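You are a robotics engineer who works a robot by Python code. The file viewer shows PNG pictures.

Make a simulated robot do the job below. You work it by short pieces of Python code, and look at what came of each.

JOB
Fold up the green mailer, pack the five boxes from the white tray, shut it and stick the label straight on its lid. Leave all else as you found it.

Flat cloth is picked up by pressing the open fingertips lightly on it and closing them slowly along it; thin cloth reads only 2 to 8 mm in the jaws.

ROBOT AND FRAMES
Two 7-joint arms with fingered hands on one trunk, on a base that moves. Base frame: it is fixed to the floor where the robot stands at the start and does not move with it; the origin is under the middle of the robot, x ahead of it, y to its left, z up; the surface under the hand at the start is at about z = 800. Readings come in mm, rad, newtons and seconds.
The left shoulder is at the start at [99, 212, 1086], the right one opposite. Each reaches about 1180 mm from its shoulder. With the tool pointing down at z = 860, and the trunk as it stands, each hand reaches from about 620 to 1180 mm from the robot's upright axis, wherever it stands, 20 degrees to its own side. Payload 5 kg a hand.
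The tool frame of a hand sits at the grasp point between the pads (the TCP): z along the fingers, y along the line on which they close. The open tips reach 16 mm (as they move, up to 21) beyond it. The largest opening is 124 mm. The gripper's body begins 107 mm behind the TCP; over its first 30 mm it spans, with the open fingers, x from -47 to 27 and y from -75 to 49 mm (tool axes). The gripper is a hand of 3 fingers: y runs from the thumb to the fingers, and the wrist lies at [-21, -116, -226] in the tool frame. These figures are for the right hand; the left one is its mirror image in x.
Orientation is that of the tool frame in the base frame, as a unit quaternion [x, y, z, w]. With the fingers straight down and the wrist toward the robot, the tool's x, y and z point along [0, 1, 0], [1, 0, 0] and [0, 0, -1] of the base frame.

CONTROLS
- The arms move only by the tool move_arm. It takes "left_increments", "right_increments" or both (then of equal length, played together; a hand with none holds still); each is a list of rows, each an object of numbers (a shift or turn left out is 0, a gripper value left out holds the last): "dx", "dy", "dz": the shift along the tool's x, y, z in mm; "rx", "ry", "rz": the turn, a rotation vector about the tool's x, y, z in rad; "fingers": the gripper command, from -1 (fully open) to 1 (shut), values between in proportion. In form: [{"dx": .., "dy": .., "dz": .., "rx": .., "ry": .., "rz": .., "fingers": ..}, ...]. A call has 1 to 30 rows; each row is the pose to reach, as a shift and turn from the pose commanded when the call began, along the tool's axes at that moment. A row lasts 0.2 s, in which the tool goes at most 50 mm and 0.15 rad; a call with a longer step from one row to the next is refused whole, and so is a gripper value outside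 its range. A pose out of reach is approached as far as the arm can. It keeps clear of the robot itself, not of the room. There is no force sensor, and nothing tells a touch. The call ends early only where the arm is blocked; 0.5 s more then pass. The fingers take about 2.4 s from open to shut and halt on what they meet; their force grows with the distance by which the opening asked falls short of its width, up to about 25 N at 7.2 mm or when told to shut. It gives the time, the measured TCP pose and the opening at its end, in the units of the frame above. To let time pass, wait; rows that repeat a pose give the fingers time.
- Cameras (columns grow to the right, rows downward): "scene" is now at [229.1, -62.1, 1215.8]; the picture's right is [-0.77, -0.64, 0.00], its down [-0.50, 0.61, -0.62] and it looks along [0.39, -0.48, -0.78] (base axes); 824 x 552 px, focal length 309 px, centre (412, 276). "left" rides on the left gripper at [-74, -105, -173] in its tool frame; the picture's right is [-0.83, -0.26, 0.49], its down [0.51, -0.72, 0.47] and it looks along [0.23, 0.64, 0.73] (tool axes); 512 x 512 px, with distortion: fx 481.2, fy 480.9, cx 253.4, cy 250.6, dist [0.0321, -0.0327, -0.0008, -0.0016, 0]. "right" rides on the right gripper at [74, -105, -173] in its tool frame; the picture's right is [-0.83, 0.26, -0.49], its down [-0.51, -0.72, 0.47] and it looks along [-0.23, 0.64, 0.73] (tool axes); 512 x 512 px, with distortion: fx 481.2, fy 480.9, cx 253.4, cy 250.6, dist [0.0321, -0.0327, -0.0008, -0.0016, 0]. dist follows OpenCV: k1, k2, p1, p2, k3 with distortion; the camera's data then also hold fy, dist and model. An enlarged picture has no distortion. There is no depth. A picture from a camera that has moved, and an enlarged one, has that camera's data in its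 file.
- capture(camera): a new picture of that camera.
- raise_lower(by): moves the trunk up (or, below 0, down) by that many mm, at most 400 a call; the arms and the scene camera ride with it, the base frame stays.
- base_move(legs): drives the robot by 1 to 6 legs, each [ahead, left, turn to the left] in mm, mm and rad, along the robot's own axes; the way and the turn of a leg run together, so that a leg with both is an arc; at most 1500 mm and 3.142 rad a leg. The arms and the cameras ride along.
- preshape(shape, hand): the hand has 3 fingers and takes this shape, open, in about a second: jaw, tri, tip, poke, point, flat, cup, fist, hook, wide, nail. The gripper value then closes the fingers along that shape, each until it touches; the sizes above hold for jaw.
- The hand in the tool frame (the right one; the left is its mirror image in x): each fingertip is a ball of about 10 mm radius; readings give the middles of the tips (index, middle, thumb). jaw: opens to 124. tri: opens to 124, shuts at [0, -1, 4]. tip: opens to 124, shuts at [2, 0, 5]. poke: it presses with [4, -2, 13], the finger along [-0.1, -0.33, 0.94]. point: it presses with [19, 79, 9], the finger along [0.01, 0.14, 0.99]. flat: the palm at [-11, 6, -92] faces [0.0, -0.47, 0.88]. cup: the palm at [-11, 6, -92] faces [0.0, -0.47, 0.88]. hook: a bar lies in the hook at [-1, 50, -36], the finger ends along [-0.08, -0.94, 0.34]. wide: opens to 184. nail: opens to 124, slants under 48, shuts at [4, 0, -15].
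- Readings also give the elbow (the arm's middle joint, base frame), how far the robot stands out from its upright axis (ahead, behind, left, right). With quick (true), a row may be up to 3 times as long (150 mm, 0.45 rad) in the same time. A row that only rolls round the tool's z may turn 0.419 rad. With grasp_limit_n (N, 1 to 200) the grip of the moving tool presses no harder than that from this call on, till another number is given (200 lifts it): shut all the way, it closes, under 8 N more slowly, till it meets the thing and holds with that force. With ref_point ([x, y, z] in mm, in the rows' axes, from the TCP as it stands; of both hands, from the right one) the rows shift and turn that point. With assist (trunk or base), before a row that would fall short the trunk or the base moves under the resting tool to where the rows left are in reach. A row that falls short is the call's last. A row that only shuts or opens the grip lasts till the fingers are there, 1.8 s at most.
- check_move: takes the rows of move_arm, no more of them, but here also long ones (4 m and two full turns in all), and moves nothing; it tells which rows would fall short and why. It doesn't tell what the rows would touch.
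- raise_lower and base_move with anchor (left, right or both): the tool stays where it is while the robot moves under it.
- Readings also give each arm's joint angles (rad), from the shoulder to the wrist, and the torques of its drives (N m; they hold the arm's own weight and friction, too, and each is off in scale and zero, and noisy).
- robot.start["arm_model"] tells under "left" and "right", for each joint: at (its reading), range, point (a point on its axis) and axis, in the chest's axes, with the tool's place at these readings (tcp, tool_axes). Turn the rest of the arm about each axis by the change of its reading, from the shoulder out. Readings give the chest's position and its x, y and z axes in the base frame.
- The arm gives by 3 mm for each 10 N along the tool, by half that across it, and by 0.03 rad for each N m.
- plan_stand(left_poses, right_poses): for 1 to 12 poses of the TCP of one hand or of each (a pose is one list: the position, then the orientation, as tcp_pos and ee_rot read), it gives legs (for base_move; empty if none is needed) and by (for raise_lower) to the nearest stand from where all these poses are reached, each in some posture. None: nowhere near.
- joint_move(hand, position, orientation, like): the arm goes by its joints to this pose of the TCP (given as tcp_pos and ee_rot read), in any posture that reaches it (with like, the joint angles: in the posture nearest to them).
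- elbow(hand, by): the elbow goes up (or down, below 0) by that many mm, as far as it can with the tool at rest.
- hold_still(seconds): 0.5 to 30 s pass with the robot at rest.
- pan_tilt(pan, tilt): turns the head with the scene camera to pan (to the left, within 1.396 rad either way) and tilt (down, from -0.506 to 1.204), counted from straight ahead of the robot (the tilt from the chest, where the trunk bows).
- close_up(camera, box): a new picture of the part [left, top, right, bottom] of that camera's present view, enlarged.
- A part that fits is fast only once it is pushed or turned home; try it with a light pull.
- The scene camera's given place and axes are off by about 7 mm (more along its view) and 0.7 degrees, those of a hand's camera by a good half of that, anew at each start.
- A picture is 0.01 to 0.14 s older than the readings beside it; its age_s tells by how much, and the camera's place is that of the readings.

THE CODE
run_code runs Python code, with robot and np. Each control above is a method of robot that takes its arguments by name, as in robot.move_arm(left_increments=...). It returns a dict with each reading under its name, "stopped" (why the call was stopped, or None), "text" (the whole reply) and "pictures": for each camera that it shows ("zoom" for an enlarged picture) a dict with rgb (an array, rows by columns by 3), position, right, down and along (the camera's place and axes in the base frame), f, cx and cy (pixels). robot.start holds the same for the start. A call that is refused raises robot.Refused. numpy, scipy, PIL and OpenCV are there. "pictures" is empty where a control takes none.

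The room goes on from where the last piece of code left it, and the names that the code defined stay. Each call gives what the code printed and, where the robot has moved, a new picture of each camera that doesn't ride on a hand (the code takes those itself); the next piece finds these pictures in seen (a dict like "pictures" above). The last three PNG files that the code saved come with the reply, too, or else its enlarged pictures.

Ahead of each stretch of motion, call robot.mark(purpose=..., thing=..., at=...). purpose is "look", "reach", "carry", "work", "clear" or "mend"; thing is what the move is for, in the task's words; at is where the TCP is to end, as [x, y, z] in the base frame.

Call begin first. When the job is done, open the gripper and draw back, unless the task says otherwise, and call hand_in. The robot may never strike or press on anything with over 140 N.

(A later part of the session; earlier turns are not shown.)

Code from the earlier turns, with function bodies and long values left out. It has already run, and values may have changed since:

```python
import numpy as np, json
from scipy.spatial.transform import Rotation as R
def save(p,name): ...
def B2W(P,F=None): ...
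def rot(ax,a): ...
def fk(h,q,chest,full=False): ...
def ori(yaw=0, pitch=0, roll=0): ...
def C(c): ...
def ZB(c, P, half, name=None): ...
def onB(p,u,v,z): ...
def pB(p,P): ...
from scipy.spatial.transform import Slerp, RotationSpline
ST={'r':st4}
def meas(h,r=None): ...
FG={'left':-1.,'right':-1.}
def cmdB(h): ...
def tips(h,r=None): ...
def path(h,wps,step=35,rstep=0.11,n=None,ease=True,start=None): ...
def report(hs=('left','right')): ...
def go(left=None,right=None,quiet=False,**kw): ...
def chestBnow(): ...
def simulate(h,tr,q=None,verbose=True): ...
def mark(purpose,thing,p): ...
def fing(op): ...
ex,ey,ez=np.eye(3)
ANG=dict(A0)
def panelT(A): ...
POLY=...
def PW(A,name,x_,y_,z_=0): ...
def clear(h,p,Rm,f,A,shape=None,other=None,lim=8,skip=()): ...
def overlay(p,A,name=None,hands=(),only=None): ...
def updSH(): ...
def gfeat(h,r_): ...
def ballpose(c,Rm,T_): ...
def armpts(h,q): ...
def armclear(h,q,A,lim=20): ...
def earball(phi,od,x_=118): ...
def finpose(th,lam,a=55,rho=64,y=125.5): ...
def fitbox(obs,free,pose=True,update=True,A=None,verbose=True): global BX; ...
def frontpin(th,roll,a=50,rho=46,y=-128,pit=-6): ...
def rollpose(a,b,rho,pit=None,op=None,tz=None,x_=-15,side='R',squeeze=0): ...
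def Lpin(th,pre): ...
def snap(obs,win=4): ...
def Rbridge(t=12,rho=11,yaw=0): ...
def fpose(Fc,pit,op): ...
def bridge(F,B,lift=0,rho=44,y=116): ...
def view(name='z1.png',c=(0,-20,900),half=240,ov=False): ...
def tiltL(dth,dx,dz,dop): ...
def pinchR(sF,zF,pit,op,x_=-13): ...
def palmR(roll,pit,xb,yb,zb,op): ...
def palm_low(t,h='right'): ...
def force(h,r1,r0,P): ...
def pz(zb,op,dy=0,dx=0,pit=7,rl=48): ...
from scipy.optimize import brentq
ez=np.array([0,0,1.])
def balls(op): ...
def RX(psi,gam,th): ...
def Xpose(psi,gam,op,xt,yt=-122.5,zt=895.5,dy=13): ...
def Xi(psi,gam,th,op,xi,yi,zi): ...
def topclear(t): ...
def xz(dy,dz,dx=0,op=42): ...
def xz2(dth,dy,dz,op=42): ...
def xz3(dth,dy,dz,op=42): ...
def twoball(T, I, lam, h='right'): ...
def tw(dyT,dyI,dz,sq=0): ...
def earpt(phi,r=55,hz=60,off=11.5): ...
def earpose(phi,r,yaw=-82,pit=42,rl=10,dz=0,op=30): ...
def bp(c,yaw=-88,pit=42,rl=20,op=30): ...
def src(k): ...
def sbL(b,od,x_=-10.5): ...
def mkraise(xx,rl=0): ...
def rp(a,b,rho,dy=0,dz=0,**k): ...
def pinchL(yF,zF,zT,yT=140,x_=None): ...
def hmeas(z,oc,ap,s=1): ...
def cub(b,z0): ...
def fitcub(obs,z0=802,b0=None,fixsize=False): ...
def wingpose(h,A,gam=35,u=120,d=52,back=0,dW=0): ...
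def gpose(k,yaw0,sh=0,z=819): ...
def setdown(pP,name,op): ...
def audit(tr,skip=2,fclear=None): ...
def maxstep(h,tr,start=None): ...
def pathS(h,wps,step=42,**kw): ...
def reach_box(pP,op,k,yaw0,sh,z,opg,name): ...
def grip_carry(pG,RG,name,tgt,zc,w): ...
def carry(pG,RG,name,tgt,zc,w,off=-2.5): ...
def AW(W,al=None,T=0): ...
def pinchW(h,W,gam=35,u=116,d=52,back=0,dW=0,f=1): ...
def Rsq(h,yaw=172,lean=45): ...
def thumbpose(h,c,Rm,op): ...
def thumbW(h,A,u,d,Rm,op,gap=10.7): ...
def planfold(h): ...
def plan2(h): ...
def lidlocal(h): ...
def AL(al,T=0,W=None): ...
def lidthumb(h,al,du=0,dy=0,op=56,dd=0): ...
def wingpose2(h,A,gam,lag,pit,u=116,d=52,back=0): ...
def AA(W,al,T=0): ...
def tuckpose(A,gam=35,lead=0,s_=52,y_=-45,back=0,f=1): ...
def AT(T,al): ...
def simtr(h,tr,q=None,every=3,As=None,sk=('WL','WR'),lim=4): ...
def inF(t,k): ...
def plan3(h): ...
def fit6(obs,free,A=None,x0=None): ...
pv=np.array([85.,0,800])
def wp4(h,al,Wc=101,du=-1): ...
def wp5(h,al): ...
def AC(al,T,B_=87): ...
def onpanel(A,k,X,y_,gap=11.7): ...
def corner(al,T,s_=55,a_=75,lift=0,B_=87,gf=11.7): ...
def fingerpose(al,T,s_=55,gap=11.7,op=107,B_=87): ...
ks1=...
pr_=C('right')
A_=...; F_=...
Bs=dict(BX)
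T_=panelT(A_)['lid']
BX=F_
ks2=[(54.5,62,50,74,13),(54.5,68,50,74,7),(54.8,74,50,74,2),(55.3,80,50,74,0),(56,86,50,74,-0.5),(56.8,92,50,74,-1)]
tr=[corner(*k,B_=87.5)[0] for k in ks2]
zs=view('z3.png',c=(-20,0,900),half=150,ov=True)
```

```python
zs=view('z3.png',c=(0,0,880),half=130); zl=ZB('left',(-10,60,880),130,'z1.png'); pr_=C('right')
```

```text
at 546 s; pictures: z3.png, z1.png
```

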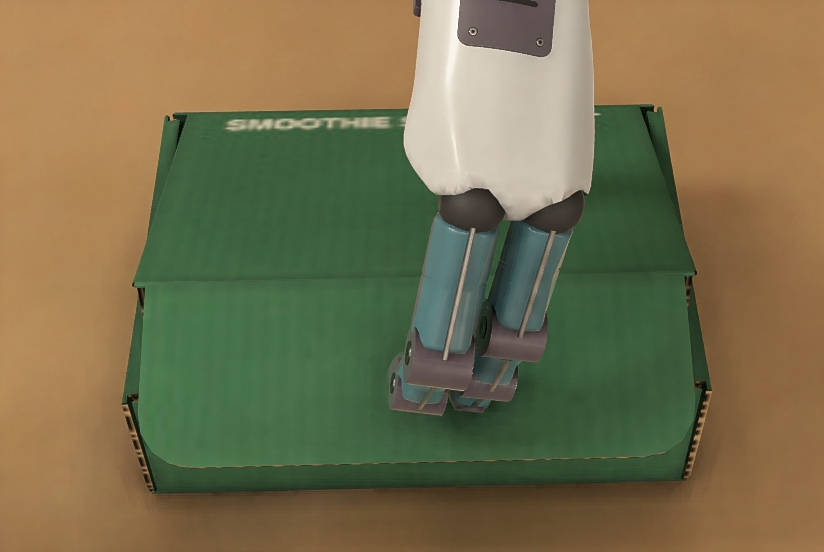

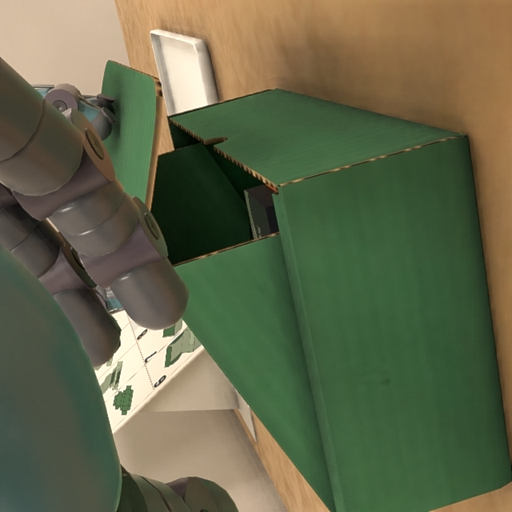

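```python
obs=[(zs,'SL',(-85.3,209.5),(124,405)),(zs,'SL',(-85.3,128.5),(152,491)),(zs,'SR',(-85.3,-209.5),(710,391)),(zs,'SR',(-85.3,-128.5),(686,479)),(zs,'SL',(85.3,209.5),(167,116)),(zs,'SR',(85.3,-209.5),(660,108)),
(zs,'B',(166,125.5),(174,114)),(zs,'B',(166,-125.5),(652,106)),(zs,'lid',(332.5,117.8),(134,286)),(zs,'lid',(332.5,-117.8),(695,273)),(zs,'T',(406,90),(188,467)),(zs,'T',(406,-90),(642,456)),(zl,'T',(406,90),(158,80))]
fitbox(obs,['lid','T','B'],A=AC(68,55,87)); updSH()
print('alpha',ANG['B']+ANG['lid']-90, onB(zl,279,188,882).round(1),pB(zl,np.array([[-85.3,128.5,882],[-85.3,128.5,801]])).round(0))
T_=panelT(ANG)['T']; print([((t-T_[:3,3])@T_[:3,:3]-[332.5,0,0]).round(1) for t in tips('right')[:2]]); T_=panelT(ANG)['lid']; print(((tips('right')[2]-T_[:3,3])@T_[:3,:3]-[332.5,0,0]).round(1))
print(PW(ANG,'T',406,0).round(1),cmdB('right')[0],cmdB('left')[0])
hR=[corner(*k,B_=87)[0] for k in [(54,60,50,74,14),(61,106,50,74,10),(70,104,36,74,10)]]
qL=np.array(ST['r']['left_joint angles'])
for yaw,pit,rl in [(-90,40,0),(-90,50,-10),(-100,45,-15),(-80,45,-15),(-70,45,0),(-90,35,-20)]:
    Rm=ori(yaw,pit,rl); b=balls(3)*[-1,1,1]@Rm.T; j=np.argmin(b[:,0]); p=np.array([100.5,35,862])-b[j]; t=(p,Rm,1)
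    q=simulate('left',path('left',[t]),qL,verbose=False); P_=fk('left',q,chestBnow(),True)
    print(yaw,pit,rl,j,(p+b).round(0).tolist(),q.round(2),round(np.linalg.norm(P_[0]-p),1),[clear('left',*t,AC(54,60),other=o,lim=12) for o in hR[:2]])
```

```text
pose [22.   0.2] 0.77 from start [21.   8.5] 1.91 {'lid': 69.7, 'T': 47.5, 'B': 88.4} res [0.9 0.9 1.  0.6 0.3 0.5 0.4 0.7 1.1 0.7 2.  0.2 0.7]
alpha 68.07925789874383 [-84.6 134.4 882. ] [[274. 183.]
 [459. 132.]]
[array([ 44.2, -22.7, -11.3]), array([ 38.8,   2.4, -15.9])]
[-56.7 -15.5 -23.1]
[-134.     0.   912.9] [-58.02785072 -15.58489283 944.81573942] [-72.86611394 246.34103394 960.        ]
-90 40 0 0 [[100.0, 35.0, 862.0], [125.0, 35.0, 862.0], [109.0, 54.0, 847.0]] [ 1.33  0.73 -1.24  1.34 -0.55  0.93  1.46] 0.2 [{'i1-B': -2, 'i2-B': 0, 't0-B': 6, 't1-B': 8, 't2-B': 10, 'tbase-B': 2, 'thenar-B': 7, 'i1-lid': -2, 'i2-lid': 0, 't0-lid': 6, 't1-lid': 10, 'tbase-lid': 6, 'thenar-lid': 9, 't0-BL': 6, 't1-BL': 11, 'tbase-BL': 3, 'thenar-BL': 8, 't0-SL': 10, 'tbase-SL': 5, 'thenar-SL': 9, 'tbase-sL': 8, 'thenar-sL': 12, 'tbase-IL': 10, 't0-WL': 7, 'tbase-WL': 7, 'thenar-WL': 9}, {'i1-B': -2, 'i2-B': 0, 't0-B': 6, 't1-B': 8, 't2-B': 10, 'tbase-B': 2, 'thenar-B': 7, 'i1-lid': -2, 'i2-lid': 0, 't0-lid': 6, 't1-lid': 10, 'tbase-lid': 6, 'thenar-lid': 9, 't0-BL': 6, 't1-BL': 11, 'tbase-BL': 3, 'thenar-BL': 8, 't0-SL': 10, 'tbase-SL': 5, 'thenar-SL': 9, 'tbase-sL': 8, 'thenar-sL': 12, 'tbase-IL': 10, 't0-WL': 7, 'tbase-WL': 7, 'thenar-WL': 9}]
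-90 50 -10 0 [[100.0, 35.0, 862.0], [124.0, 31.0, 859.0], [109.0, 50.0, 843.0]] [ 1.31  0.61 -1.21  1.1  -0.4   1.23  1.4 ] 0.2 [{'i1-B': 2, 'i2-B': 2, 't2-B': 11, 'i1-lid': 2, 'i2-lid': 3}, {'i1-B': 2, 'i2-B': 2, 't2-B': 11, 'i1-lid': 2, 'i2-lid': 3}]
-100 45 -15 0 [[100.0, 35.0, 862.0], [123.0, 26.0, 857.0], [111.0, 49.0, 844.0]] [ 1.41  0.47 -1.26  0.86 -0.52  1.53  1.47] 0.0 [{'i1-B': 4, 'i2-B': 2, 'i1-lid': 4, 'i2-lid': 4}, {'i1-B': 4, 'i2-B': 2, 'i1-lid': 4, 'i2-lid': 4}]
-80 45 -15 0 [[100.0, 35.0, 862.0], [124.0, 34.0, 857.0], [106.0, 52.0, 844.0]] [ 1.31  0.68 -1.24  1.23 -0.43  1.05  1.52] 0.1 [{'i1-B': 3, 'i2-B': 1, 't0-B': 8, 't1-B': 7, 't2-B': 8, 'tbase-B': 6, 'thenar-B': 7, 'i1-lid': 3, 'i2-lid': 3, 't0-lid': 12, 'tbase-lid': 10, 'thenar-lid': 10, 't0-BL': 9, 'tbase-BL': 6, 'thenar-BL': 8, 'tbase-SL': 8, 'thenar-SL': 9, 'tbase-WL': 12, 'thenar-WL': 11}, {'i1-B': 3, 'i2-B': 1, 't0-B': 8, 't1-B': 7, 't2-B': 8, 'tbase-B': 6, 'thenar-B': 7, 'i1-lid': 3, 'i2-lid': 3, 't0-lid': 12, 'tbase-lid': 10, 'thenar-lid': 10, 't0-BL': 9, 'tbase-BL': 6, 'thenar-BL': 8, 'tbase-SL': 8, 'thenar-SL': 9, 'tbase-WL': 12, 'thenar-WL': 11}]
-70 45 0 0 [[100.0, 35.0, 862.0], [123.0, 43.0, 862.0], [102.0, 54.0, 846.0]] [ 1.21  0.85 -1.23  1.58 -0.32  0.49  1.3 ] 0.1 [{'i1-B': -3, 'i2-B': -1, 't0-B': -8, 't1-B': -12, 't2-B': -5, 'tbase-B': -4, 'thenar-B': -2, 'i1-lid': -3, 'i2-lid': -1, 't0-lid': -3, 't1-lid': 7, 'tbase-lid': -3, 'thenar-lid': -9, 't0-BL': -13, 't1-BL': 1, 'tbase-BL': -13, 'thenar-BL': -7, 't0-SL': -12, 't1-SL': 4, 'tbase-SL': -17, 'thenar-SL': -9, 't0-sL': -12, 't1-sL': 8, 'tbase-sL': -16, 'thenar-sL': -9, 't0-IL': -12, 't1-IL': -2, 'tbase-IL': -10, 'thenar-IL': -7, 't0-WL': -12, 't1-WL': 1, 'tbase-WL': -6, 'thenar-WL': -9}, {'i1-B': -3, 'i2-B': -1, 't0-B': -8, 't1-B':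 -12, 't2-B': -5, 'tbase-B': -4, 'thenar-B': -2, 'i1-lid': -3, 'i2-lid': -1, 't0-lid': -3, 't1-lid': 7, 'tbase-lid': -3, 'thenar-lid': -9, 't0-BL': -13, 't1-BL': 1, 'tbase-BL': -13, 'thenar-BL': -7, 't0-SL': -12, 't1-SL': 4, 'tbase-SL': -17, 'thenar-SL': -9, 't0-sL': -12, 't1-sL': 8, 'tbase-sL': -16, 'thenar-sL': -9, 't0-IL': -12, 't1-IL': -2, 'tbase-IL': -10, 'thenar-IL': -7, 't0-WL': -12, 't1-WL': 1, 'tbase-WL': -6, 'thenar-WL': -9}]
-90 35 -20 0 [[100.0, 35.0, 862.0], [123.0, 30.0, 855.0], [109.0, 54.0, 847.0]] [ 1.42  0.56 -1.28  1.05 -0.61  1.31  1.68] 0.3 [{'i1-B': 5, 'i2-B': 2, 't2-B': 10, 'i1-lid': 5, 'i2-lid': 5}, {'i1-B': 5, 'i2-B': 2, 't2-B': 10, 'i1-lid': 5, 'i2-lid': 5}]
at 546 s; pictures: none, as the robot has not moved
```

```python
RK=ori(-90,45,-12); bK=(balls(3)*[-1,1,1])@RK.T; pK=np.array([99.5,25,862])-bK[0]
p0,R0=cmdB('left'); sl=Slerp([0,1],R.from_matrix([R0,RK]))
trL=pathS('left',[(np.array([40,225,965.]),sl(0.4).as_matrix(),fing(22)),(np.array([125,140,925.]),sl(0.85).as_matrix(),fing(4)),(pK+[20,18,12],RK,1),(pK+[6,0,0],RK,1)],step=34,rstep=0.12)+[(pK+[2,0,0],RK,1),(pK,RK,1)]
pR0,RF=cmdB('right'); opF=(1-FG['right'])*62; fF=FG['right']; IX=balls(opF)[0]; yF=(pR0+RF@IX)[1]; print(opF,yF)
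def fp(al,T,s_,gap=11.3,B_=88,Rm=None,op=None):
    Rm=RF if Rm is None else Rm; op=opF if op is None else op
    A=AC(al,T,B_); return (onpanel(A,'T',332.5+s_,yF,gap)-Rm@balls(op)[0],Rm,fing(op))
print(fp(68.1,47.5,44.2)[0]-pR0)
kR=[(66.5,46,45),(64,44,48),(61,42,52),(58,41,56),(56,41,59),(55.5,41,60)]
trR=[fp(*k) for k in kR]; trR=[(pR0,RF,fF)]*(len(trL)-len(trR)-1)+trR+[trR[-1]]
for i,(a,b) in enumerate(zip(trL,trR)):
    c=clear('left',*a,ANG,other=b,lim=6)
    if c: print(i,c)
q=simulate('left',trL); print(armclear('left',q,ANG,30),len(trL),maxstep('right',trR))
```

```text
82.9159679498417 -22.033461641399246
[-2.48292611e+00  1.77635684e-15 -2.97082299e-01]
16 {'i1-B': 5, 'i2-B': 4, 'i1-lid': 5}
17 {'i1-B': 3, 'i2-B': 2, 'i1-lid': 3, 'i2-lid': 4}
left sim worst 0.0006 q [ 1.33  0.6  -1.2   1.12 -0.51  1.22  1.51] elbow [-211.  447. 1048.] wrist [176. 270. 927.]
{} 18 (np.float64(11.130887412886224), 0.0)
at 546 s; pictures: none, as the robot has not moved
```

```python
mark('mend','back wall of the mailer as a backstop',pK)
go(left=trL,right=trR); ANG.update(AC(55.5,41,88))
overlay(C('right'),ANG,'z2.png',only=['WL','WR','lid','T']); overlay(C('left'),ANG,'z1.png',only=['WL','WR','lid','T','B']); zs=view('z3.png',c=(0,0,890),half=150,ov=True)
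```

```text
L tcp [109.5  35.1 853.9] err [ 0.9 -0.2 -1.9] rot err [ 0.     0.008 -0.001] open 0.0 elbow [-209.  447. 1048.]
   tips [[98.3, 31.2, 855.4], [122.7, 30.4, 851.1], [110.6, 36.2, 850.6]] q [1.333, 0.599, -1.213, 1.11, -0.499, 1.216, 1.508]
R tcp [-61.1 -14.7 990.7] err [-1.7  0.9  0.6] rot err [ 0.003 -0.002 -0.003] open 83.2 elbow [-150. -438. 1237.]
   tips [[-112.2, -21.1, 981.5], [-111.6, 3.0, 987.2], [-8.5, -15.1, 990.2]] q [1.855, 0.55, -1.559, 1.773, -1.052, 1.59, 1.133]
at 550 s; pictures: scene, z2.png, z1.png, z3.png
```

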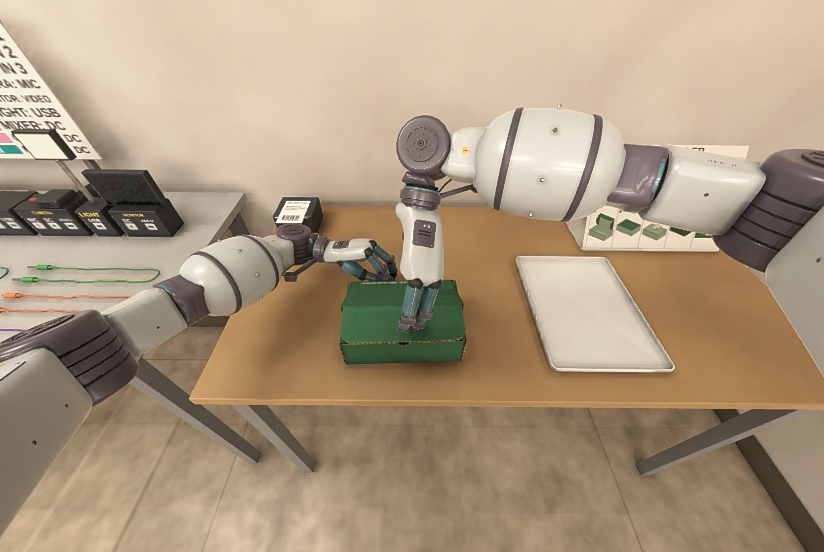

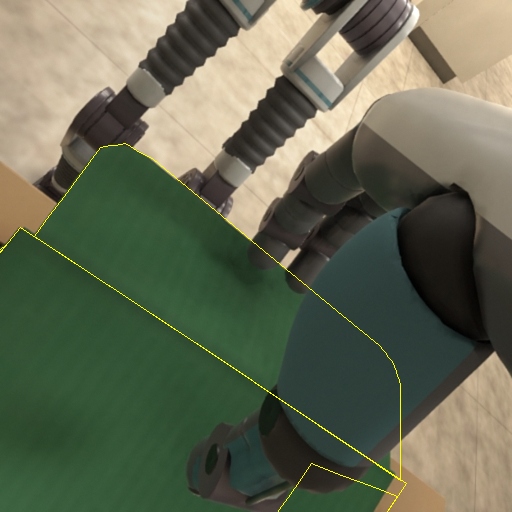

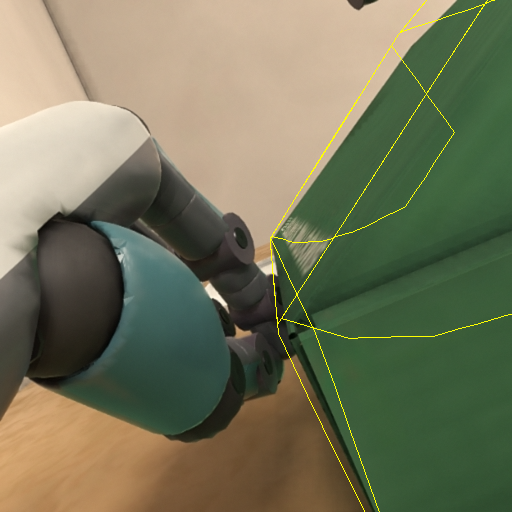

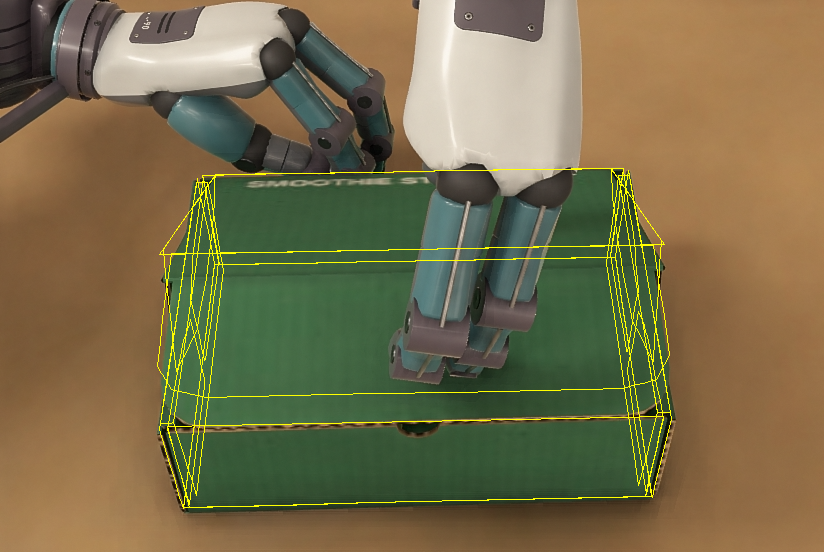

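```python
zs=view('z3.png',c=(0,0,890),half=150); pr_=C('right')
obs=[(zs,'SL',(-85.3,209.5),(160,432)),(zs,'SL',(-85.3,128.5),(184,510)),(zs,'SR',(-85.3,-209.5),(675,421)),(zs,'SR',(-85.3,-128.5),(656,499)),(zs,'SL',(85.3,209.5),(196,181)),(zs,'SR',(85.3,-209.5),(629,174)),
(zs,'lid',(332.5,117.8),(162,280)),(zs,'lid',(332.5,-117.8),(664,267)),(zs,'T',(406,90),(207,427)),(zs,'T',(406,-90),(625,417)),(pr_,'T',(406,-90),(125,143)),(pr_,'T',(402,-105),(101,147)),(pr_,'lid',(332.5,-117.8),(22,228))]
F_,A_=fitbox(obs,['lid','T'],A=AC(59,42,88.4),update=False); print(A_['B']+A_['lid']-90)
```

```text
pose [-1.1 -0.6] 0.38 from start [19.9  7.8] 2.29 {'lid': 60.6, 'T': 41.8} res [ 0.9  1.2  1.1  1.1  0.6  1.6  0.6  1.2  2.1  0.2 13.6  7.   2.4]
58.96773110926861
at 550 s; pictures: z3.png
```

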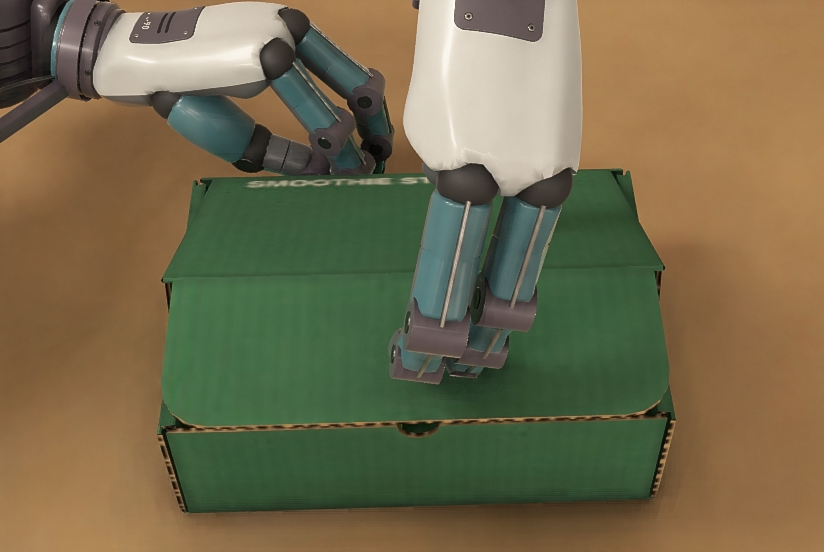

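```python
BX=F_; ANG.update(A_); pR0,RF=cmdB('right'); yF=(pR0+RF@IX)[1]
tau0=np.degrees(np.arctan2(RF[0,2],-RF[2,2])); print(tau0)
def Rt_(tau): return rot(ey,-np.radians(tau-tau0))@RF
print(np.degrees(np.arctan2(Rt_(0)[0,2],-Rt_(0)[2,2])))
k3=[(59,42,61,17,3),(59,43,61,11.8,0),(59,49,60.5,11.3,0),(58.8,56,59.5,11,0.5),(58.6,64,58.3,10.7,2),(58.4,72,57,10.4,4),(58.3,80,56,10.1,6.5),(58.3,87,55,9.8,9),(58.5,93,54,9.6,11)]
tr=[fp(al,T,s_,g,88.4,Rt_(ta)) for al,T,s_,g,ta in k3]; print(maxstep('right',tr))
for t,k in zip(tr,k3):
    A=AC(k[0],k[1],88.4); T_=panelT(A)['lid']; th=(t[0]+t[1]@balls(opF)[2]-T_[:3,3])@T_[:3,:3]; print(round(-th[2]-11.7),clear('right',*t,A,other=(*meas('left'),1),lim=4,skip=[(n,'T') for n in('i2','m2')]),end='; ')
mark('work','fold the tuck flap in and shut the mailer lid',fp(61,106,52)[0])
go(right=tr); report(['left']); ANG.update(AC(58.5,93,88.4))
overlay(C('right'),ANG,'z2.png',only=['WL','WR','lid','T']); overlay(C('left'),ANG,'z1.png',only=['WL','WR','lid','T','B']); zs=view('z3.png',c=(0,0,890),half=150,ov=True)
```

```text
3.0818885403836522
8.827820293922517e-17
(np.float64(12.234607968310842), 0.0523598775598299)
20 {}; 11 {}; 6 {}; 2 {'t2-lid': 2}; 0 {'t2-lid': 0}; 0 {'t2-lid': 0}; 1 {'t2-lid': 2}; 3 {'t2-lid': 4}; 6 {}; R tcp [-41.5 -13.8 943.9] err [-1.8  0.8  1.4] rot err [-0.003 -0.001 -0.003] open 84.2 elbow [-159. -441. 1220.]
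   tips [[-92.6, -19.6, 928.1], [-90.9, 4.2, 933.5], [10.7, -14.5, 950.5]] q [1.822, 0.559, -1.593, 1.801, -1.22, 1.499, 1.112]
L tcp [111.1  35.2 854.5] err [ 1.1 -0.  -1.3] rot err [ 0.     0.008 -0.001] open 0.0 elbow [-205.  449. 1048.]
   tips [[105.3, 27.8, 856.0], [125.8, 29.1, 852.5], [113.0, 35.8, 849.3]] q [1.333, 0.599, -1.213, 1.108, -0.499, 1.216, 1.506]
at 555 s; pictures: scene, z2.png, z1.png, z3.png
```

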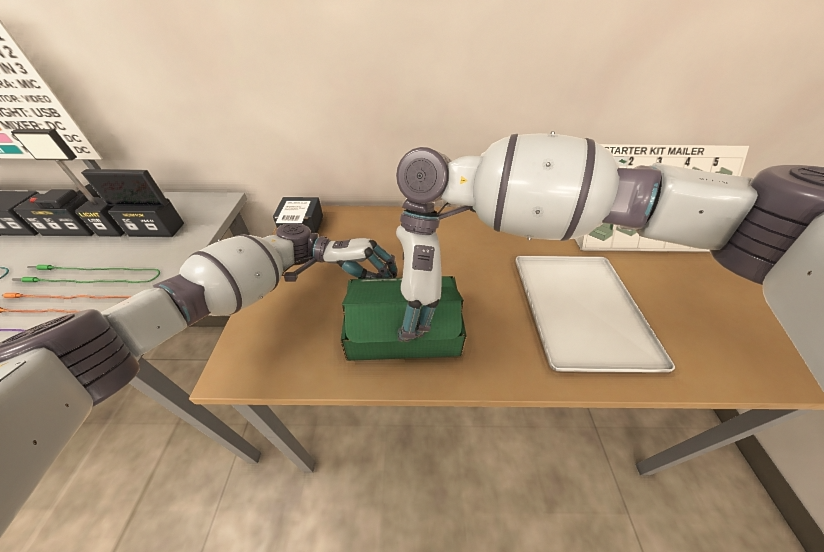

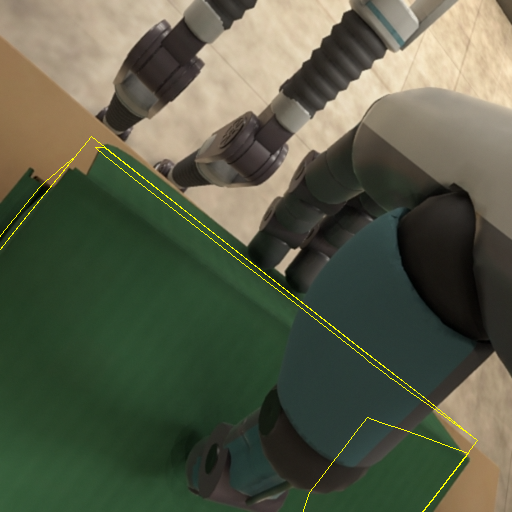

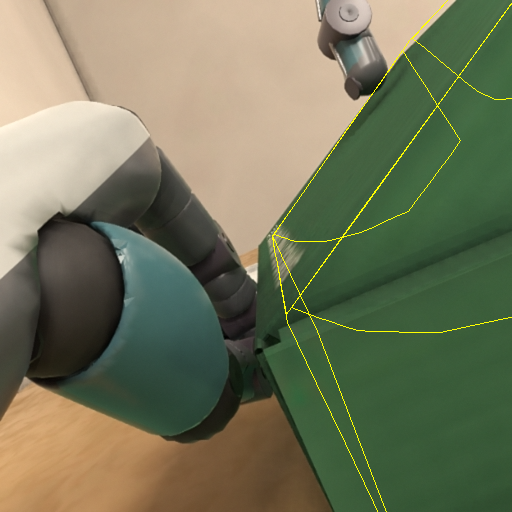

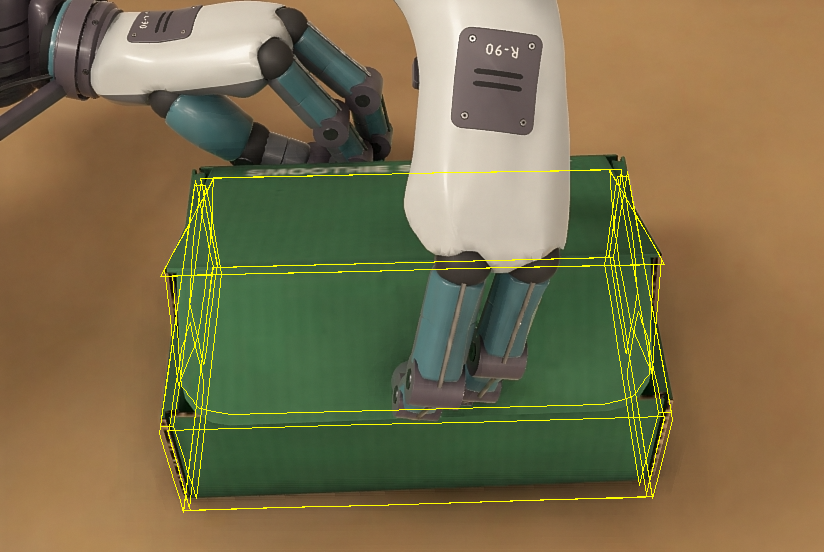

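```python
zs=view('z3.png',c=(0,0,880),half=130); pr_=C('right'); zr=ZB('right',(-55,-112,930),55,'z2.png')
```

```text
at 559 s; pictures: z3.png, z2.png
```

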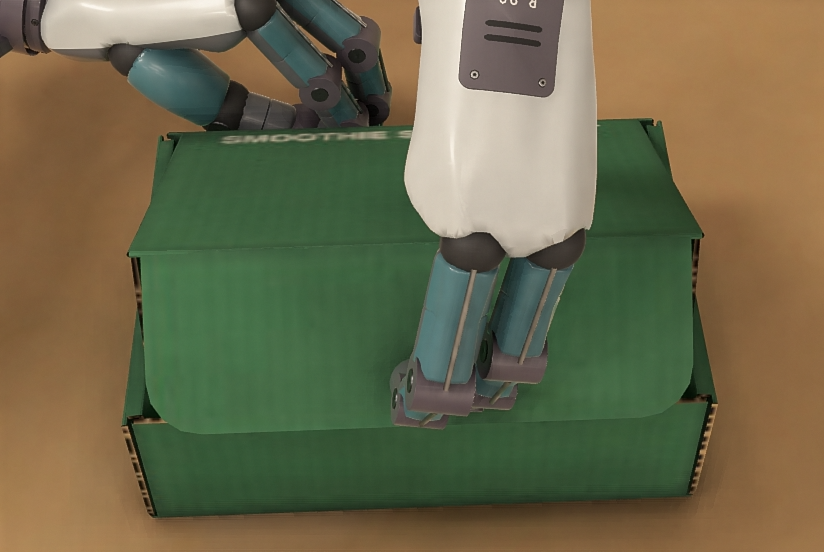

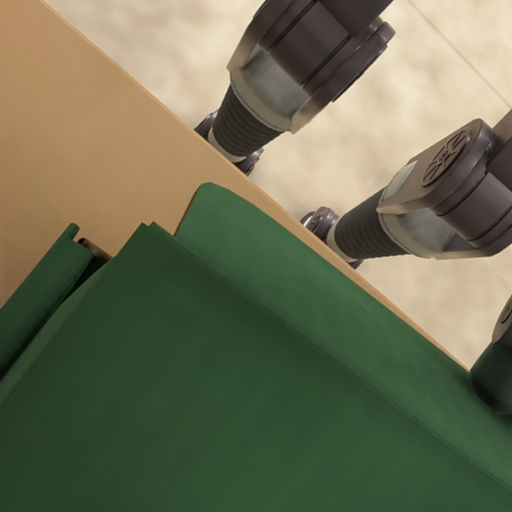

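```python
obs=[(zs,'SL',(-85.3,209.5),(125,425)),(zs,'SL',(-85.3,128.5),(153,515)),(zs,'SR',(-85.3,-209.5),(714,404)),(zs,'SR',(-85.3,-128.5),(692,493)),(zs,'SL',(85.3,209.5),(161,138)),(zs,'SR',(85.3,-209.5),(660,123)),
(zs,'B',(166,125.5),(168,134)),(zs,'B',(166,-125.5),(653,120)),(zs,'lid',(332.5,117.8),(129,255)),(zs,'lid',(332.5,-117.8),(703,236)),(zs,'T',(406,90),(195,433)),(zs,'T',(406,-90),(640,417)),(zr,'lid',(332.5,-117.8),(143,224)),(zr,'SR',(-85.3,-209.5),(73,225)),(zr,'T',(390,-112.5),(200,187))]
x6=fit6(obs,['lid','T','B'],A=AC(61,75,87))
A_=dict(ANG,lid=x6[4],T=x6[5],B=x6[6]); print('alpha',x6[4]+x6[6]-90,PW(A_,'T',406,0).round(1))
Q=rot(ey,np.radians(x6[3])); Z=rot(ez,np.radians(x6[2]))
def toL(P): return pv+Q.T@(Z.T@(P-[x6[0],x6[1],0])-pv)
T_=panelT(A_)['T']; print([((toL(t)-T_[:3,3])@T_[:3,:3]-[332.5,0,0]).round(1) for t in tips('right')[:2]]); T_=panelT(A_)['lid']; print(((toL(tips('right')[2])-T_[:3,3])@T_[:3,:3]-[332.5,0,0]).round(1))
zs9=view('z1.png',c=(0,0,880),half=130); print(np.abs(zs9['rgb'].astype(int)-zs['rgb']).mean())
```

```text
[10.8  0.5  0.6 -0.3 63.2 77.  87.6] [0.1 0.8 0.3 1.2 1.1 1.1 1.4 1.5 1.  0.7 3.4 0.9 1.9 0.4 2.4]
alpha 60.71443235838166 [-106.7    0.   909.5]
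[array([ 56.5, -18.9, -10.4]), array([ 51.3,   4.9, -12.6])]
[-56.6 -14.9 -16.9]
1.279259591482576
at 561 s; pictures: z1.png
```

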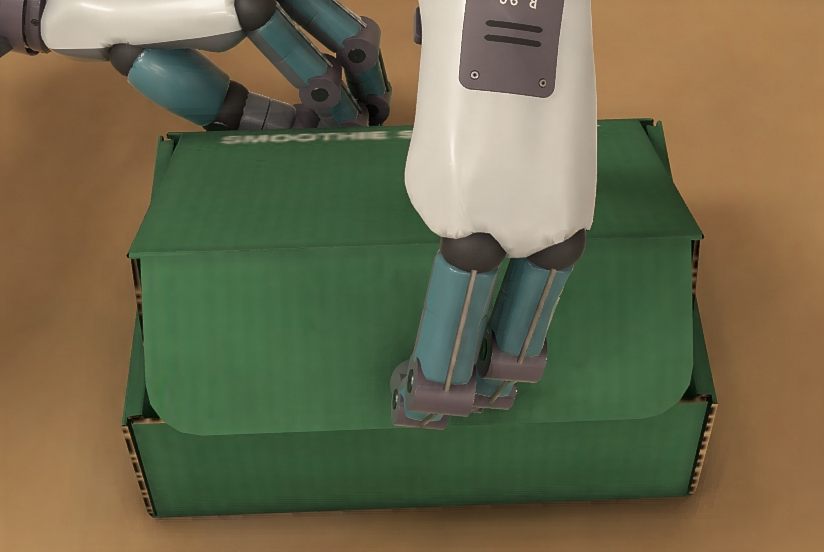

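```python
BX=dict(o=B2W(np.array([x6[0],x6[1],0.]))[:2],a=BX['a']+np.radians(x6[2])); ANG.update(A_)
pR0,RF=cmdB('right'); yF=(pR0+RF@IX)[1]; tau0=np.degrees(np.arctan2(RF[0,2],-RF[2,2])); pL0,RL0=cmdB('left')
dF=pR0-fp(60.7,77,56.5,10.4,87.6)[0]; print(dF,tau0)
def fq(al,T,s_,g,ta,op=None):
    t=fp(al,T,s_,g,87.6,Rt_(ta),op); return (t[0]+dF,t[1],t[2])
k4=[(60.5,81,56,10.2,12),(60.2,87,55.2,9.8,13.5),(59.9,93,54.4,9.4,15),(59.7,99,53.6,9,16.5),(59.6,103,53,8.7,17.5),(59.6,105,52.7,8.6,18)]
tr=[fq(*k) for k in k4]; trL=[(pL0+[-dx,0,0],RL0,1) for dx in (0.6,1.5,2.4,3.2,3.8,4)]
go(left=trL,right=tr); ANG.update(AC(59.6,105,87.6))
zs=view('z3.png',c=(0,0,880),half=130,ov=True); zr=ZB('right',(-62,-112,915),55,'z2.png'); overlay(zr,ANG,'z1.png',only=['T','lid','F'])
```

```text
[ 2.56775065e+00 -1.77635684e-15 -2.53202673e+00] 11.132309260649643
L tcp [ 96.8  33.8 854.2] err [ 1.3  0.2 -1.6] rot err [ 0.     0.008 -0.001] open 0.0 elbow [-211.  455. 1049.]
   tips [[90.3, 27.7, 855.3], [111.5, 27.8, 850.9], [99.9, 34.3, 849.2]] q [1.33, 0.606, -1.213, 1.124, -0.499, 1.211, 1.508]
R tcp [-29.8 -14.8 937.3] err [-1.9 -0.3 -0. ] rot err [-0.     0.002  0.003] open 82.8 elbow [-177. -443. 1225.]
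   tips [[-76.4, -20.9, 915.4], [-77.6, 3.5, 921.2], [21.2, -15.8, 950.0]] q [1.829, 0.565, -1.602, 1.819, -1.325, 1.45, 1.105]
at 568 s; pictures: scene, z3.png, z2.png, z1.png
```

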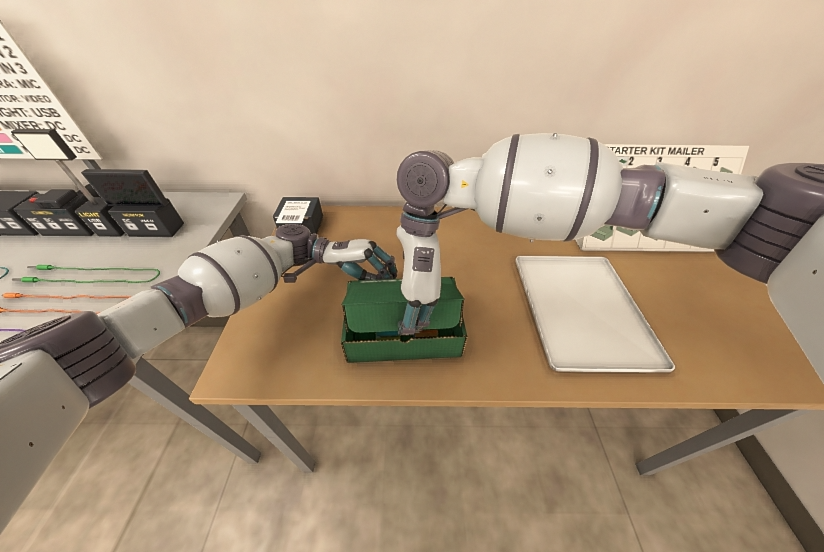

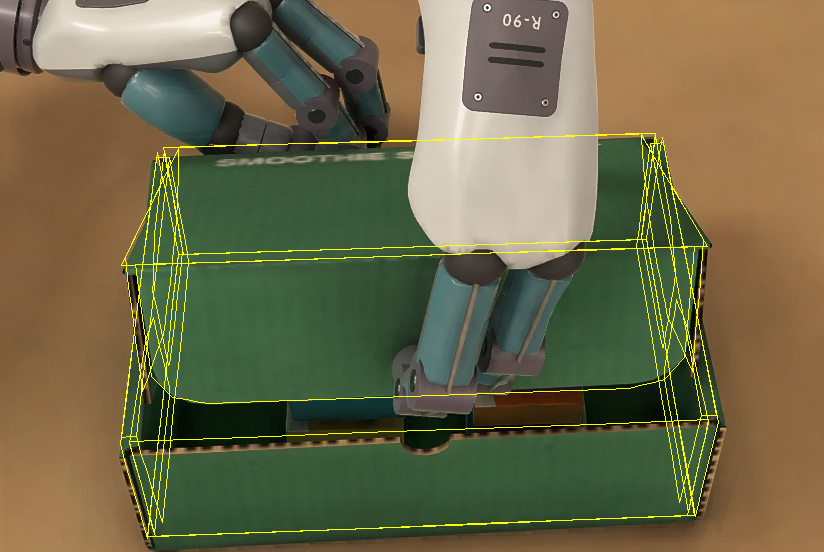

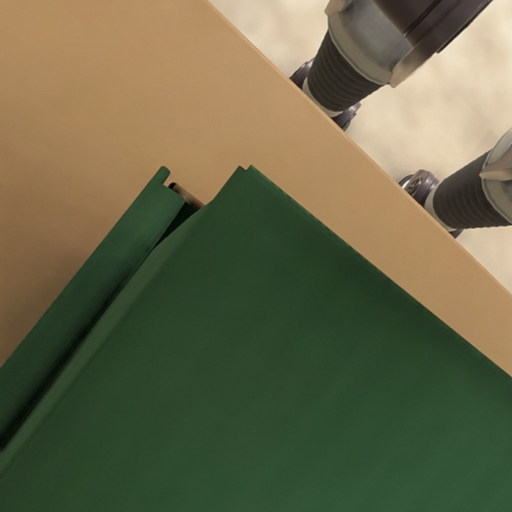

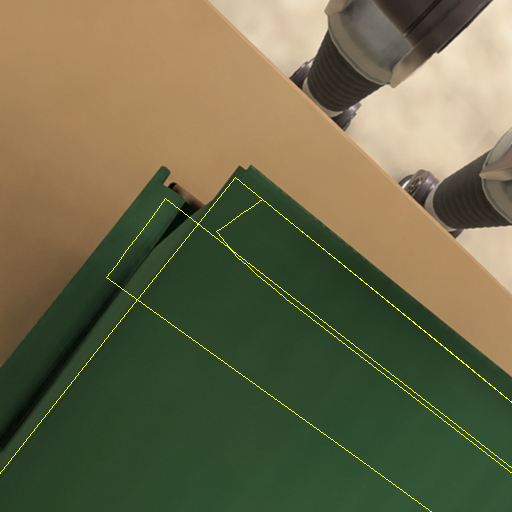

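```python
zs=view('z3.png',c=(0,0,880),half=130)
obs=[(zs,'SL',(-85.3,209.5),(121,459)),(zs,'SL',(-85.3,128.5),(150,548)),(zs,'SR',(-85.3,-209.5),(724,428)),(zs,'SR',(-85.3,-128.5),(701,518)),(zs,'lid',(332.5,117.8),(124,271)),(zs,'lid',(332.5,-117.8),(712,246)),(zs,'T',(406,90),(205,403)),(zs,'T',(406,-90),(630,386))]
fitbox(obs,['lid','T'],A=AC(60.5,116,88)); print('alpha',ANG['B']+ANG['lid']-90,PW(ANG,'T',406,0).round(1))
T_=panelT(ANG)['T']; lf=[((t-T_[:3,3])@T_[:3,:3]-[332.5,0,0]).round(1) for t in tips('right')[:2]]; T_=panelT(ANG)['lid']; lt=((tips('right')[2]-T_[:3,3])@T_[:3,:3]-[332.5,0,0]).round(1); print(lf,lt)
pR0,RF=cmdB('right'); Fc=pR0+RF@balls(opF)[0]; Tc=pR0+RF@balls(opF)[2]; print(Fc.round(1),Tc.round(1))
def two(Fp,Tp):
    D=np.linalg.norm(Fp-Tp); op=brentq(lambda o:np.linalg.norm(balls(o)[0]-balls(o)[2])-D,0,124); b=balls(op)
    u0=RF@(b[0]-b[2])/D; u1=(Fp-Tp)/D; ax=np.cross(u0,u1); Rm=rot(ax/np.linalg.norm(ax),np.arcsin(np.linalg.norm(ax)))@RF if np.linalg.norm(ax)>1e-9 else RF
    return (Fp-Rm@b[0],Rm,fing(op))
def cr(al,T,s_,a_,lift,g=8.5):
    A=AC(al,T,88); return two(onpanel(A,'T',332.5+s_,Fc[1],g),onpanel(A,'lid',332.5-a_,Tc[1],11.7+lift))
k5=[(61.5,114,53,76,13),(63,112,53,72,8),(64.5,111,52.5,68,4),(66,110,51.5,64,0),(68,108,46,62,-1.5),(70.5,106,39,61,-2.5),(73,103,32,60,-3),(76,100,24,58,-3,10)]
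tr=[cr(*k) for k in k5]; print(maxstep('right',tr))
for t,k in zip(tr,k5): print(round((1-t[2])*62,1),(t[0]+t[1]@balls((1-t[2])*62)[0]).round(0),clear('right',*t,AC(k[0],k[1],88),other=(*meas('left'),1),lim=4,skip=[(n,k_) for n in('i2','m2','t2') for k_ in ('T','lid')]))
```

```text
pose [-3.8 -0.2] 0.76 from start [26.9  8.3] 3.69 {'lid': 60.8, 'T': 108.2} res [1.3 0.6 0.9 1.8 0.7 0.2 2.7 1.2]
alpha 58.75898551547223 [-71.6   0.  897.2]
[array([ 56.1, -19.7,  -5.3]), array([50.6,  4.7, -7.5])] [-78.1 -15.9 -25.3]
[-71.8 -18.9 915.6] [ 26.5 -15.5 949.8]
(np.float64(6.506278069782858), 0.057254991862053246)
77.5 [-72. -19. 910.] {}
72.5 [-74. -19. 906.] {}
67.4 [-76. -19. 902.] {}
62.0 [-77. -19. 899.] {}
58.2 [-79. -19. 900.] {}
55.0 [-80. -19. 900.] {}
52.7 [-83. -19. 900.] {}
50.9 [-86. -19. 899.] {}
at 570 s; pictures: z3.png
```

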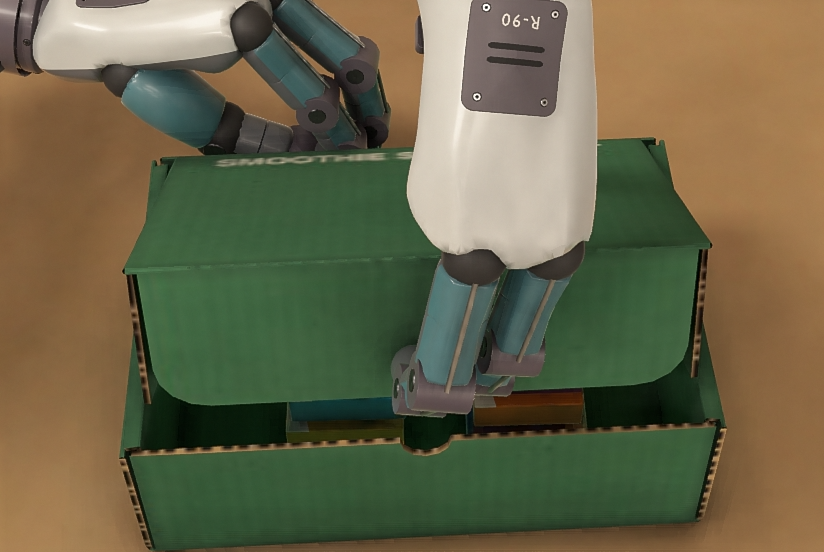

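```python
print(k5)
for t in tr: print(np.round(t[0],1), t[2] if len(t)>2 else None)
p=C('scene'); save(p['rgb'],'s.png') if False else None
print(p.keys())
```

```text
[(61.5, 114, 53, 76, 13), (63, 112, 53, 72, 8), (64.5, 111, 52.5, 68, 4), (66, 110, 51.5, 64, 0), (68, 108, 46, 62, -1.5), (70.5, 106, 39, 61, -2.5), (73, 103, 32, 60, -3), (76, 100, 24, 58, -3, 10)]
[-27.8 -14.  933.1] -0.2493712528791585
[-32.9 -14.  929. ] -0.17009226103598385
[-37.1 -14.  925.2] -0.0869610119195996
[-41.2 -14.  921.6] 0.0005345439001652741
[-44.1 -14.  919.8] 0.06061743974631695
[-46.4 -14.  917.6] 0.11315581831187149
[-48.6 -14.  915.6] 0.14976871983897377
[-51.9 -13.9 913.1] 0.17879113415209058
dict_keys(['position', 'right', 'down', 'along', 'f', 'cx', 'cy', 'age_s', 'rgb', 'raw', 'cam'])
at 572 s; pictures: none, as the robot has not moved
```

```python
z1=view('z1.png',(-30,0,900),170)
z2=view('z2.png',(-30,0,900),170,ov=True)
print(ANG)
save(C('right'),'r.png')
```

```text
{'F': 91, 'B': 88, 'FR': 90, 'FL': 90, 'BR': 90, 'BL': 90, 'SR': 90, 'SL': 90, 'IR': 180, 'IL': 180, 'lid': np.float64(60.75898551547224), 'WR': 88, 'WL': 88, 'T': np.float64(108.20369432386862)}
at 577 s; pictures: z1.png, z2.png, r.png
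```

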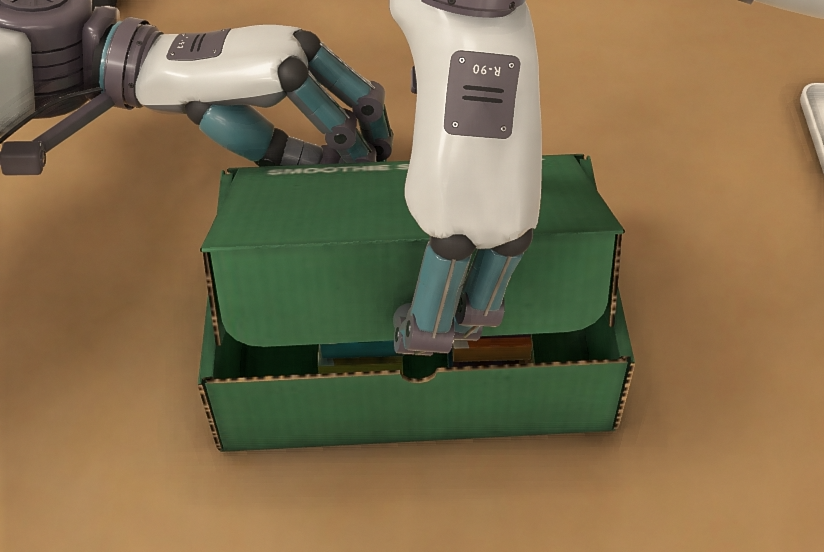

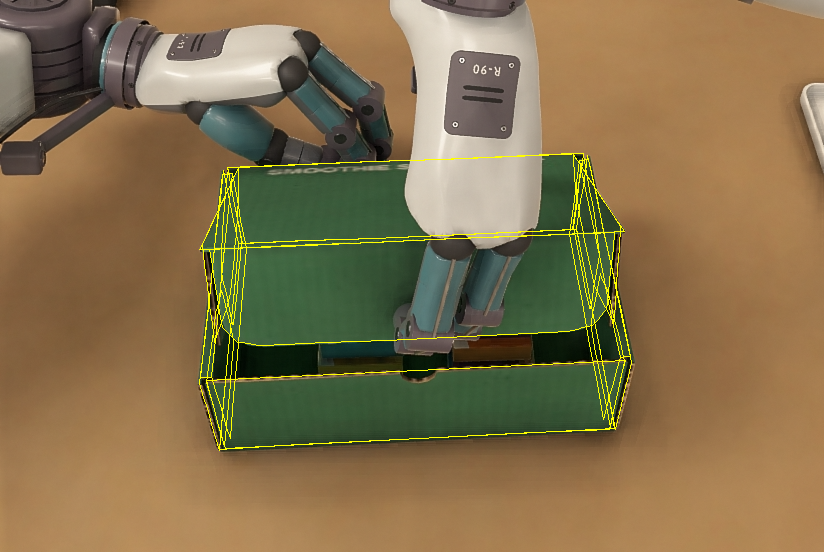

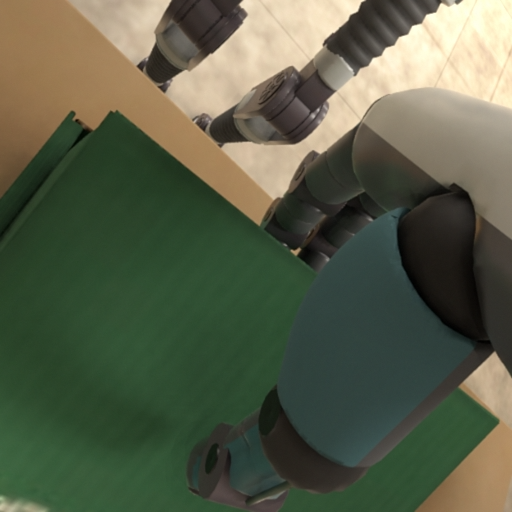

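```python
print(POLY['T'].round(1))
for k in [(58.8,108)]+[kk[:2] for kk in k5]:
    A=AC(k[0],k[1],88); Xm=POLY['T'][:,0].max()
    print(k, 'tip',onpanel(A,'T',Xm,0,0).round(1),'hinge',onpanel(A,'T',332.5,0,0).round(1))
for t in tr:
    op=np.interp(t[2],[fing(124),fing(0)],[124,0]); b=balls(op); print(round(op,1),[(t[0]+t[1]@x).round(1) for x in b])
print(tips('right'))
print(PW(ANG,'F',-165,0) if False else POLY['F'].round(1))
```

```text
Traceback (most recent call last):
  File "code277", line 1, in <module>
    print(POLY['T'].round(1))
          ^^^^^^^^^^^^^^^
AttributeError: 'list' object has no attribute 'round'. Did you mean: 'count'?
at 577 s; pictures: none, as the robot has not moved
```

```python
PT=np.array(POLY['T']); print(PT.round(1).tolist())
for k in [(58.8,108)]+[kk[:2] for kk in k5]:
    A=AC(k[0],k[1],88); Xm=PT[:,0].max()
    print(k, 'tip',onpanel(A,'T',Xm,0,0).round(1),'hinge',onpanel(A,'T',332.5,0,0).round(1))
for t in tr:
    op=np.interp(t[2],[fing(124),fing(0)],[124,0]); b=balls(op); print(round(op,1),[(t[0]+t[1]@x).round(1) for x in b])
print(tips('right'))
print(np.array(POLY['F']).round(1).tolist())
```

```text
[[332.5, -112.5], [390.0, -112.5], [402.0, -105.0], [406.0, -90.0], [406.0, 90.0], [402.0, 105.0], [390.0, 112.5], [332.5, 112.5]]
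(58.8, 108) tip [-71.9   0.  897.1] hinge [-55.1   0.  968.7]
(61.5, 114) tip [-64.7   0.  888.6] hinge [-59.    0.  961.9]
(63, 112) tip [-67.4   0.  884.8] hinge [-61.   0. 958.]
(64.5, 111) tip [-68.7   0.  880.9] hinge [-62.9   0.  954.1]
(66, 110) tip [-69.9   0.  876.9] hinge [-64.8   0.  950.2]
(68, 108) tip [-72.2   0.  871.5] hinge [-67.    0.  944.8]
(70.5, 106) tip [-74.1   0.  864.7] hinge [-69.6   0.  938. ]
(73, 103) tip [-77.    0.  857.8] hinge [-71.9   0.  931.1]
(76, 100) tip [-79.3   0.  849.4] hinge [-74.2   0.  922.7]
77.5 [array([-71.6, -18.9, 909.7]), array([-72.4,   4.9, 914.4]), array([ 19.6, -15.5, 947.3])]
72.5 [array([-74.1, -18.9, 906. ]), array([-74.9,   4.9, 910.7]), array([ 12.1, -15.5, 942.9])]
67.4 [array([-75.5, -18.9, 902.5]), array([-76.4,   4.9, 907.2]), array([  5.2, -15.5, 939. ])]
62.0 [array([-76.8, -18.9, 899.4]), array([-77.7,   4.9, 904.1]), array([ -1.5, -15.5, 934.8])]
58.2 [array([-78.7, -18.9, 899.5]), array([-79.3,   4.9, 904.3]), array([ -5.7, -15.5, 931.1])]
55.0 [array([-80.5, -18.9, 899.6]), array([-80.8,   4.9, 904.4]), array([ -9. , -15.5, 926.3])]
52.7 [array([-82.6, -18.9, 899.8]), array([-82.6,   4.9, 904.5]), array([-12. , -15.5, 921.9])]
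50.9 [array([-85.9, -18.9, 899.5]), array([-85.5,   5. , 904.1]), array([-15.8, -15.5, 917.1])]
[[-72.80209926 -19.72120897 915.37846731]
 [-73.70710738   4.68588862 921.22094517]
 [ 24.85469804 -15.89879433 949.97614189]]
[[-164.5, -125.0], [-84.5, -125.0], [-84.5, 125.0], [-164.5, 125.0]]
at 577 s; pictures: none, as the robot has not moved
```

```python
z=ZB('scene',[-65,0,870],75,'z1.png')
```

```text
at 579 s; pictures: z1.png
```

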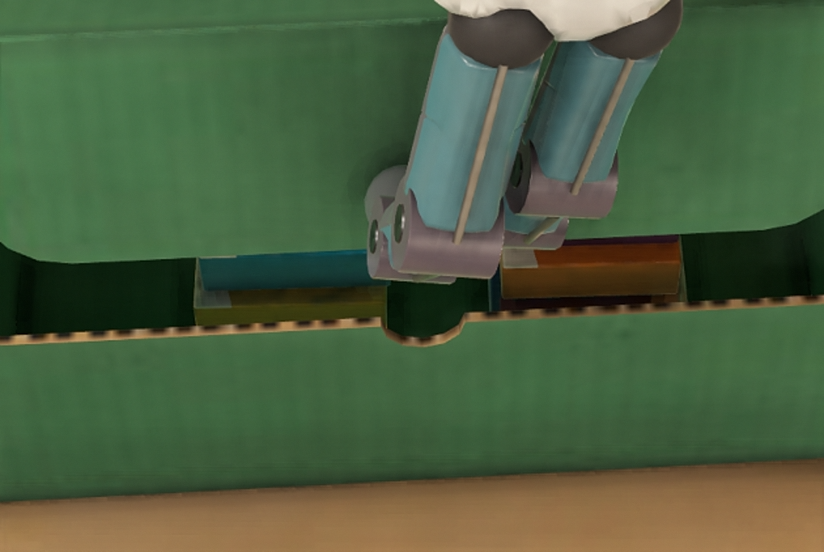

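```python
for uv in [(590,263),(590,242),(590,293),(290,258),(290,288),(290,303)]:
    print(uv,[onB(z,uv[0],uv[1],zz).round(0).tolist() for zz in (803,820,835,850)])
```

```text
(590, 263) [[-18.0, -54.0, 803.0], [-29.0, -52.0, 820.0], [-38.0, -50.0, 835.0], [-48.0, -49.0, 850.0]]
(590, 242) [[-10.0, -54.0, 803.0], [-21.0, -53.0, 820.0], [-31.0, -51.0, 835.0], [-41.0, -50.0, 850.0]]
(590, 293) [[-28.0, -53.0, 803.0], [-39.0, -51.0, 820.0], [-49.0, -49.0, 835.0], [-58.0, -48.0, 850.0]]
(290, 258) [[-11.0, 38.0, 803.0], [-22.0, 37.0, 820.0], [-32.0, 36.0, 835.0], [-42.0, 36.0, 850.0]]
(290, 288) [[-21.0, 38.0, 803.0], [-32.0, 37.0, 820.0], [-42.0, 36.0, 835.0], [-52.0, 36.0, 850.0]]
(290, 303) [[-27.0, 38.0, 803.0], [-38.0, 37.0, 820.0], [-47.0, 36.0, 835.0], [-57.0, 36.0, 850.0]]
at 579 s; pictures: none, as the robot has not moved
```

```python
mark('work','green mailer lid',tr[-1][0])
go(right=tr)
z1=view('z1.png',(-30,0,890),150)
ANG.update(AC(76,100,88))
z2=view('z2.png',(-30,0,890),150,ov=True)
print(tips('right'))
save(C('right'),'r.png')
```

```text
R tcp [-52.7 -12.7 915.2] err [-0.8  1.2  2.1] rot err [-0.006 -0.009 -0.007] open 65.1 elbow [-180. -443. 1214.]
   tips [[-90.4, -17.6, 900.3], [-92.2, 5.4, 904.1], [-8.7, -13.5, 920.2]] q [1.801, 0.565, -1.621, 1.822, -1.278, 1.445, 1.134]
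[[-90.35296366 -17.60422995 900.28348941]
 [-92.23381773   5.3580134  904.06340585]
 [ -8.65132152 -13.45752713 920.24987434]]
at 585 s; pictures: scene, z1.png, z2.png, r.png
```

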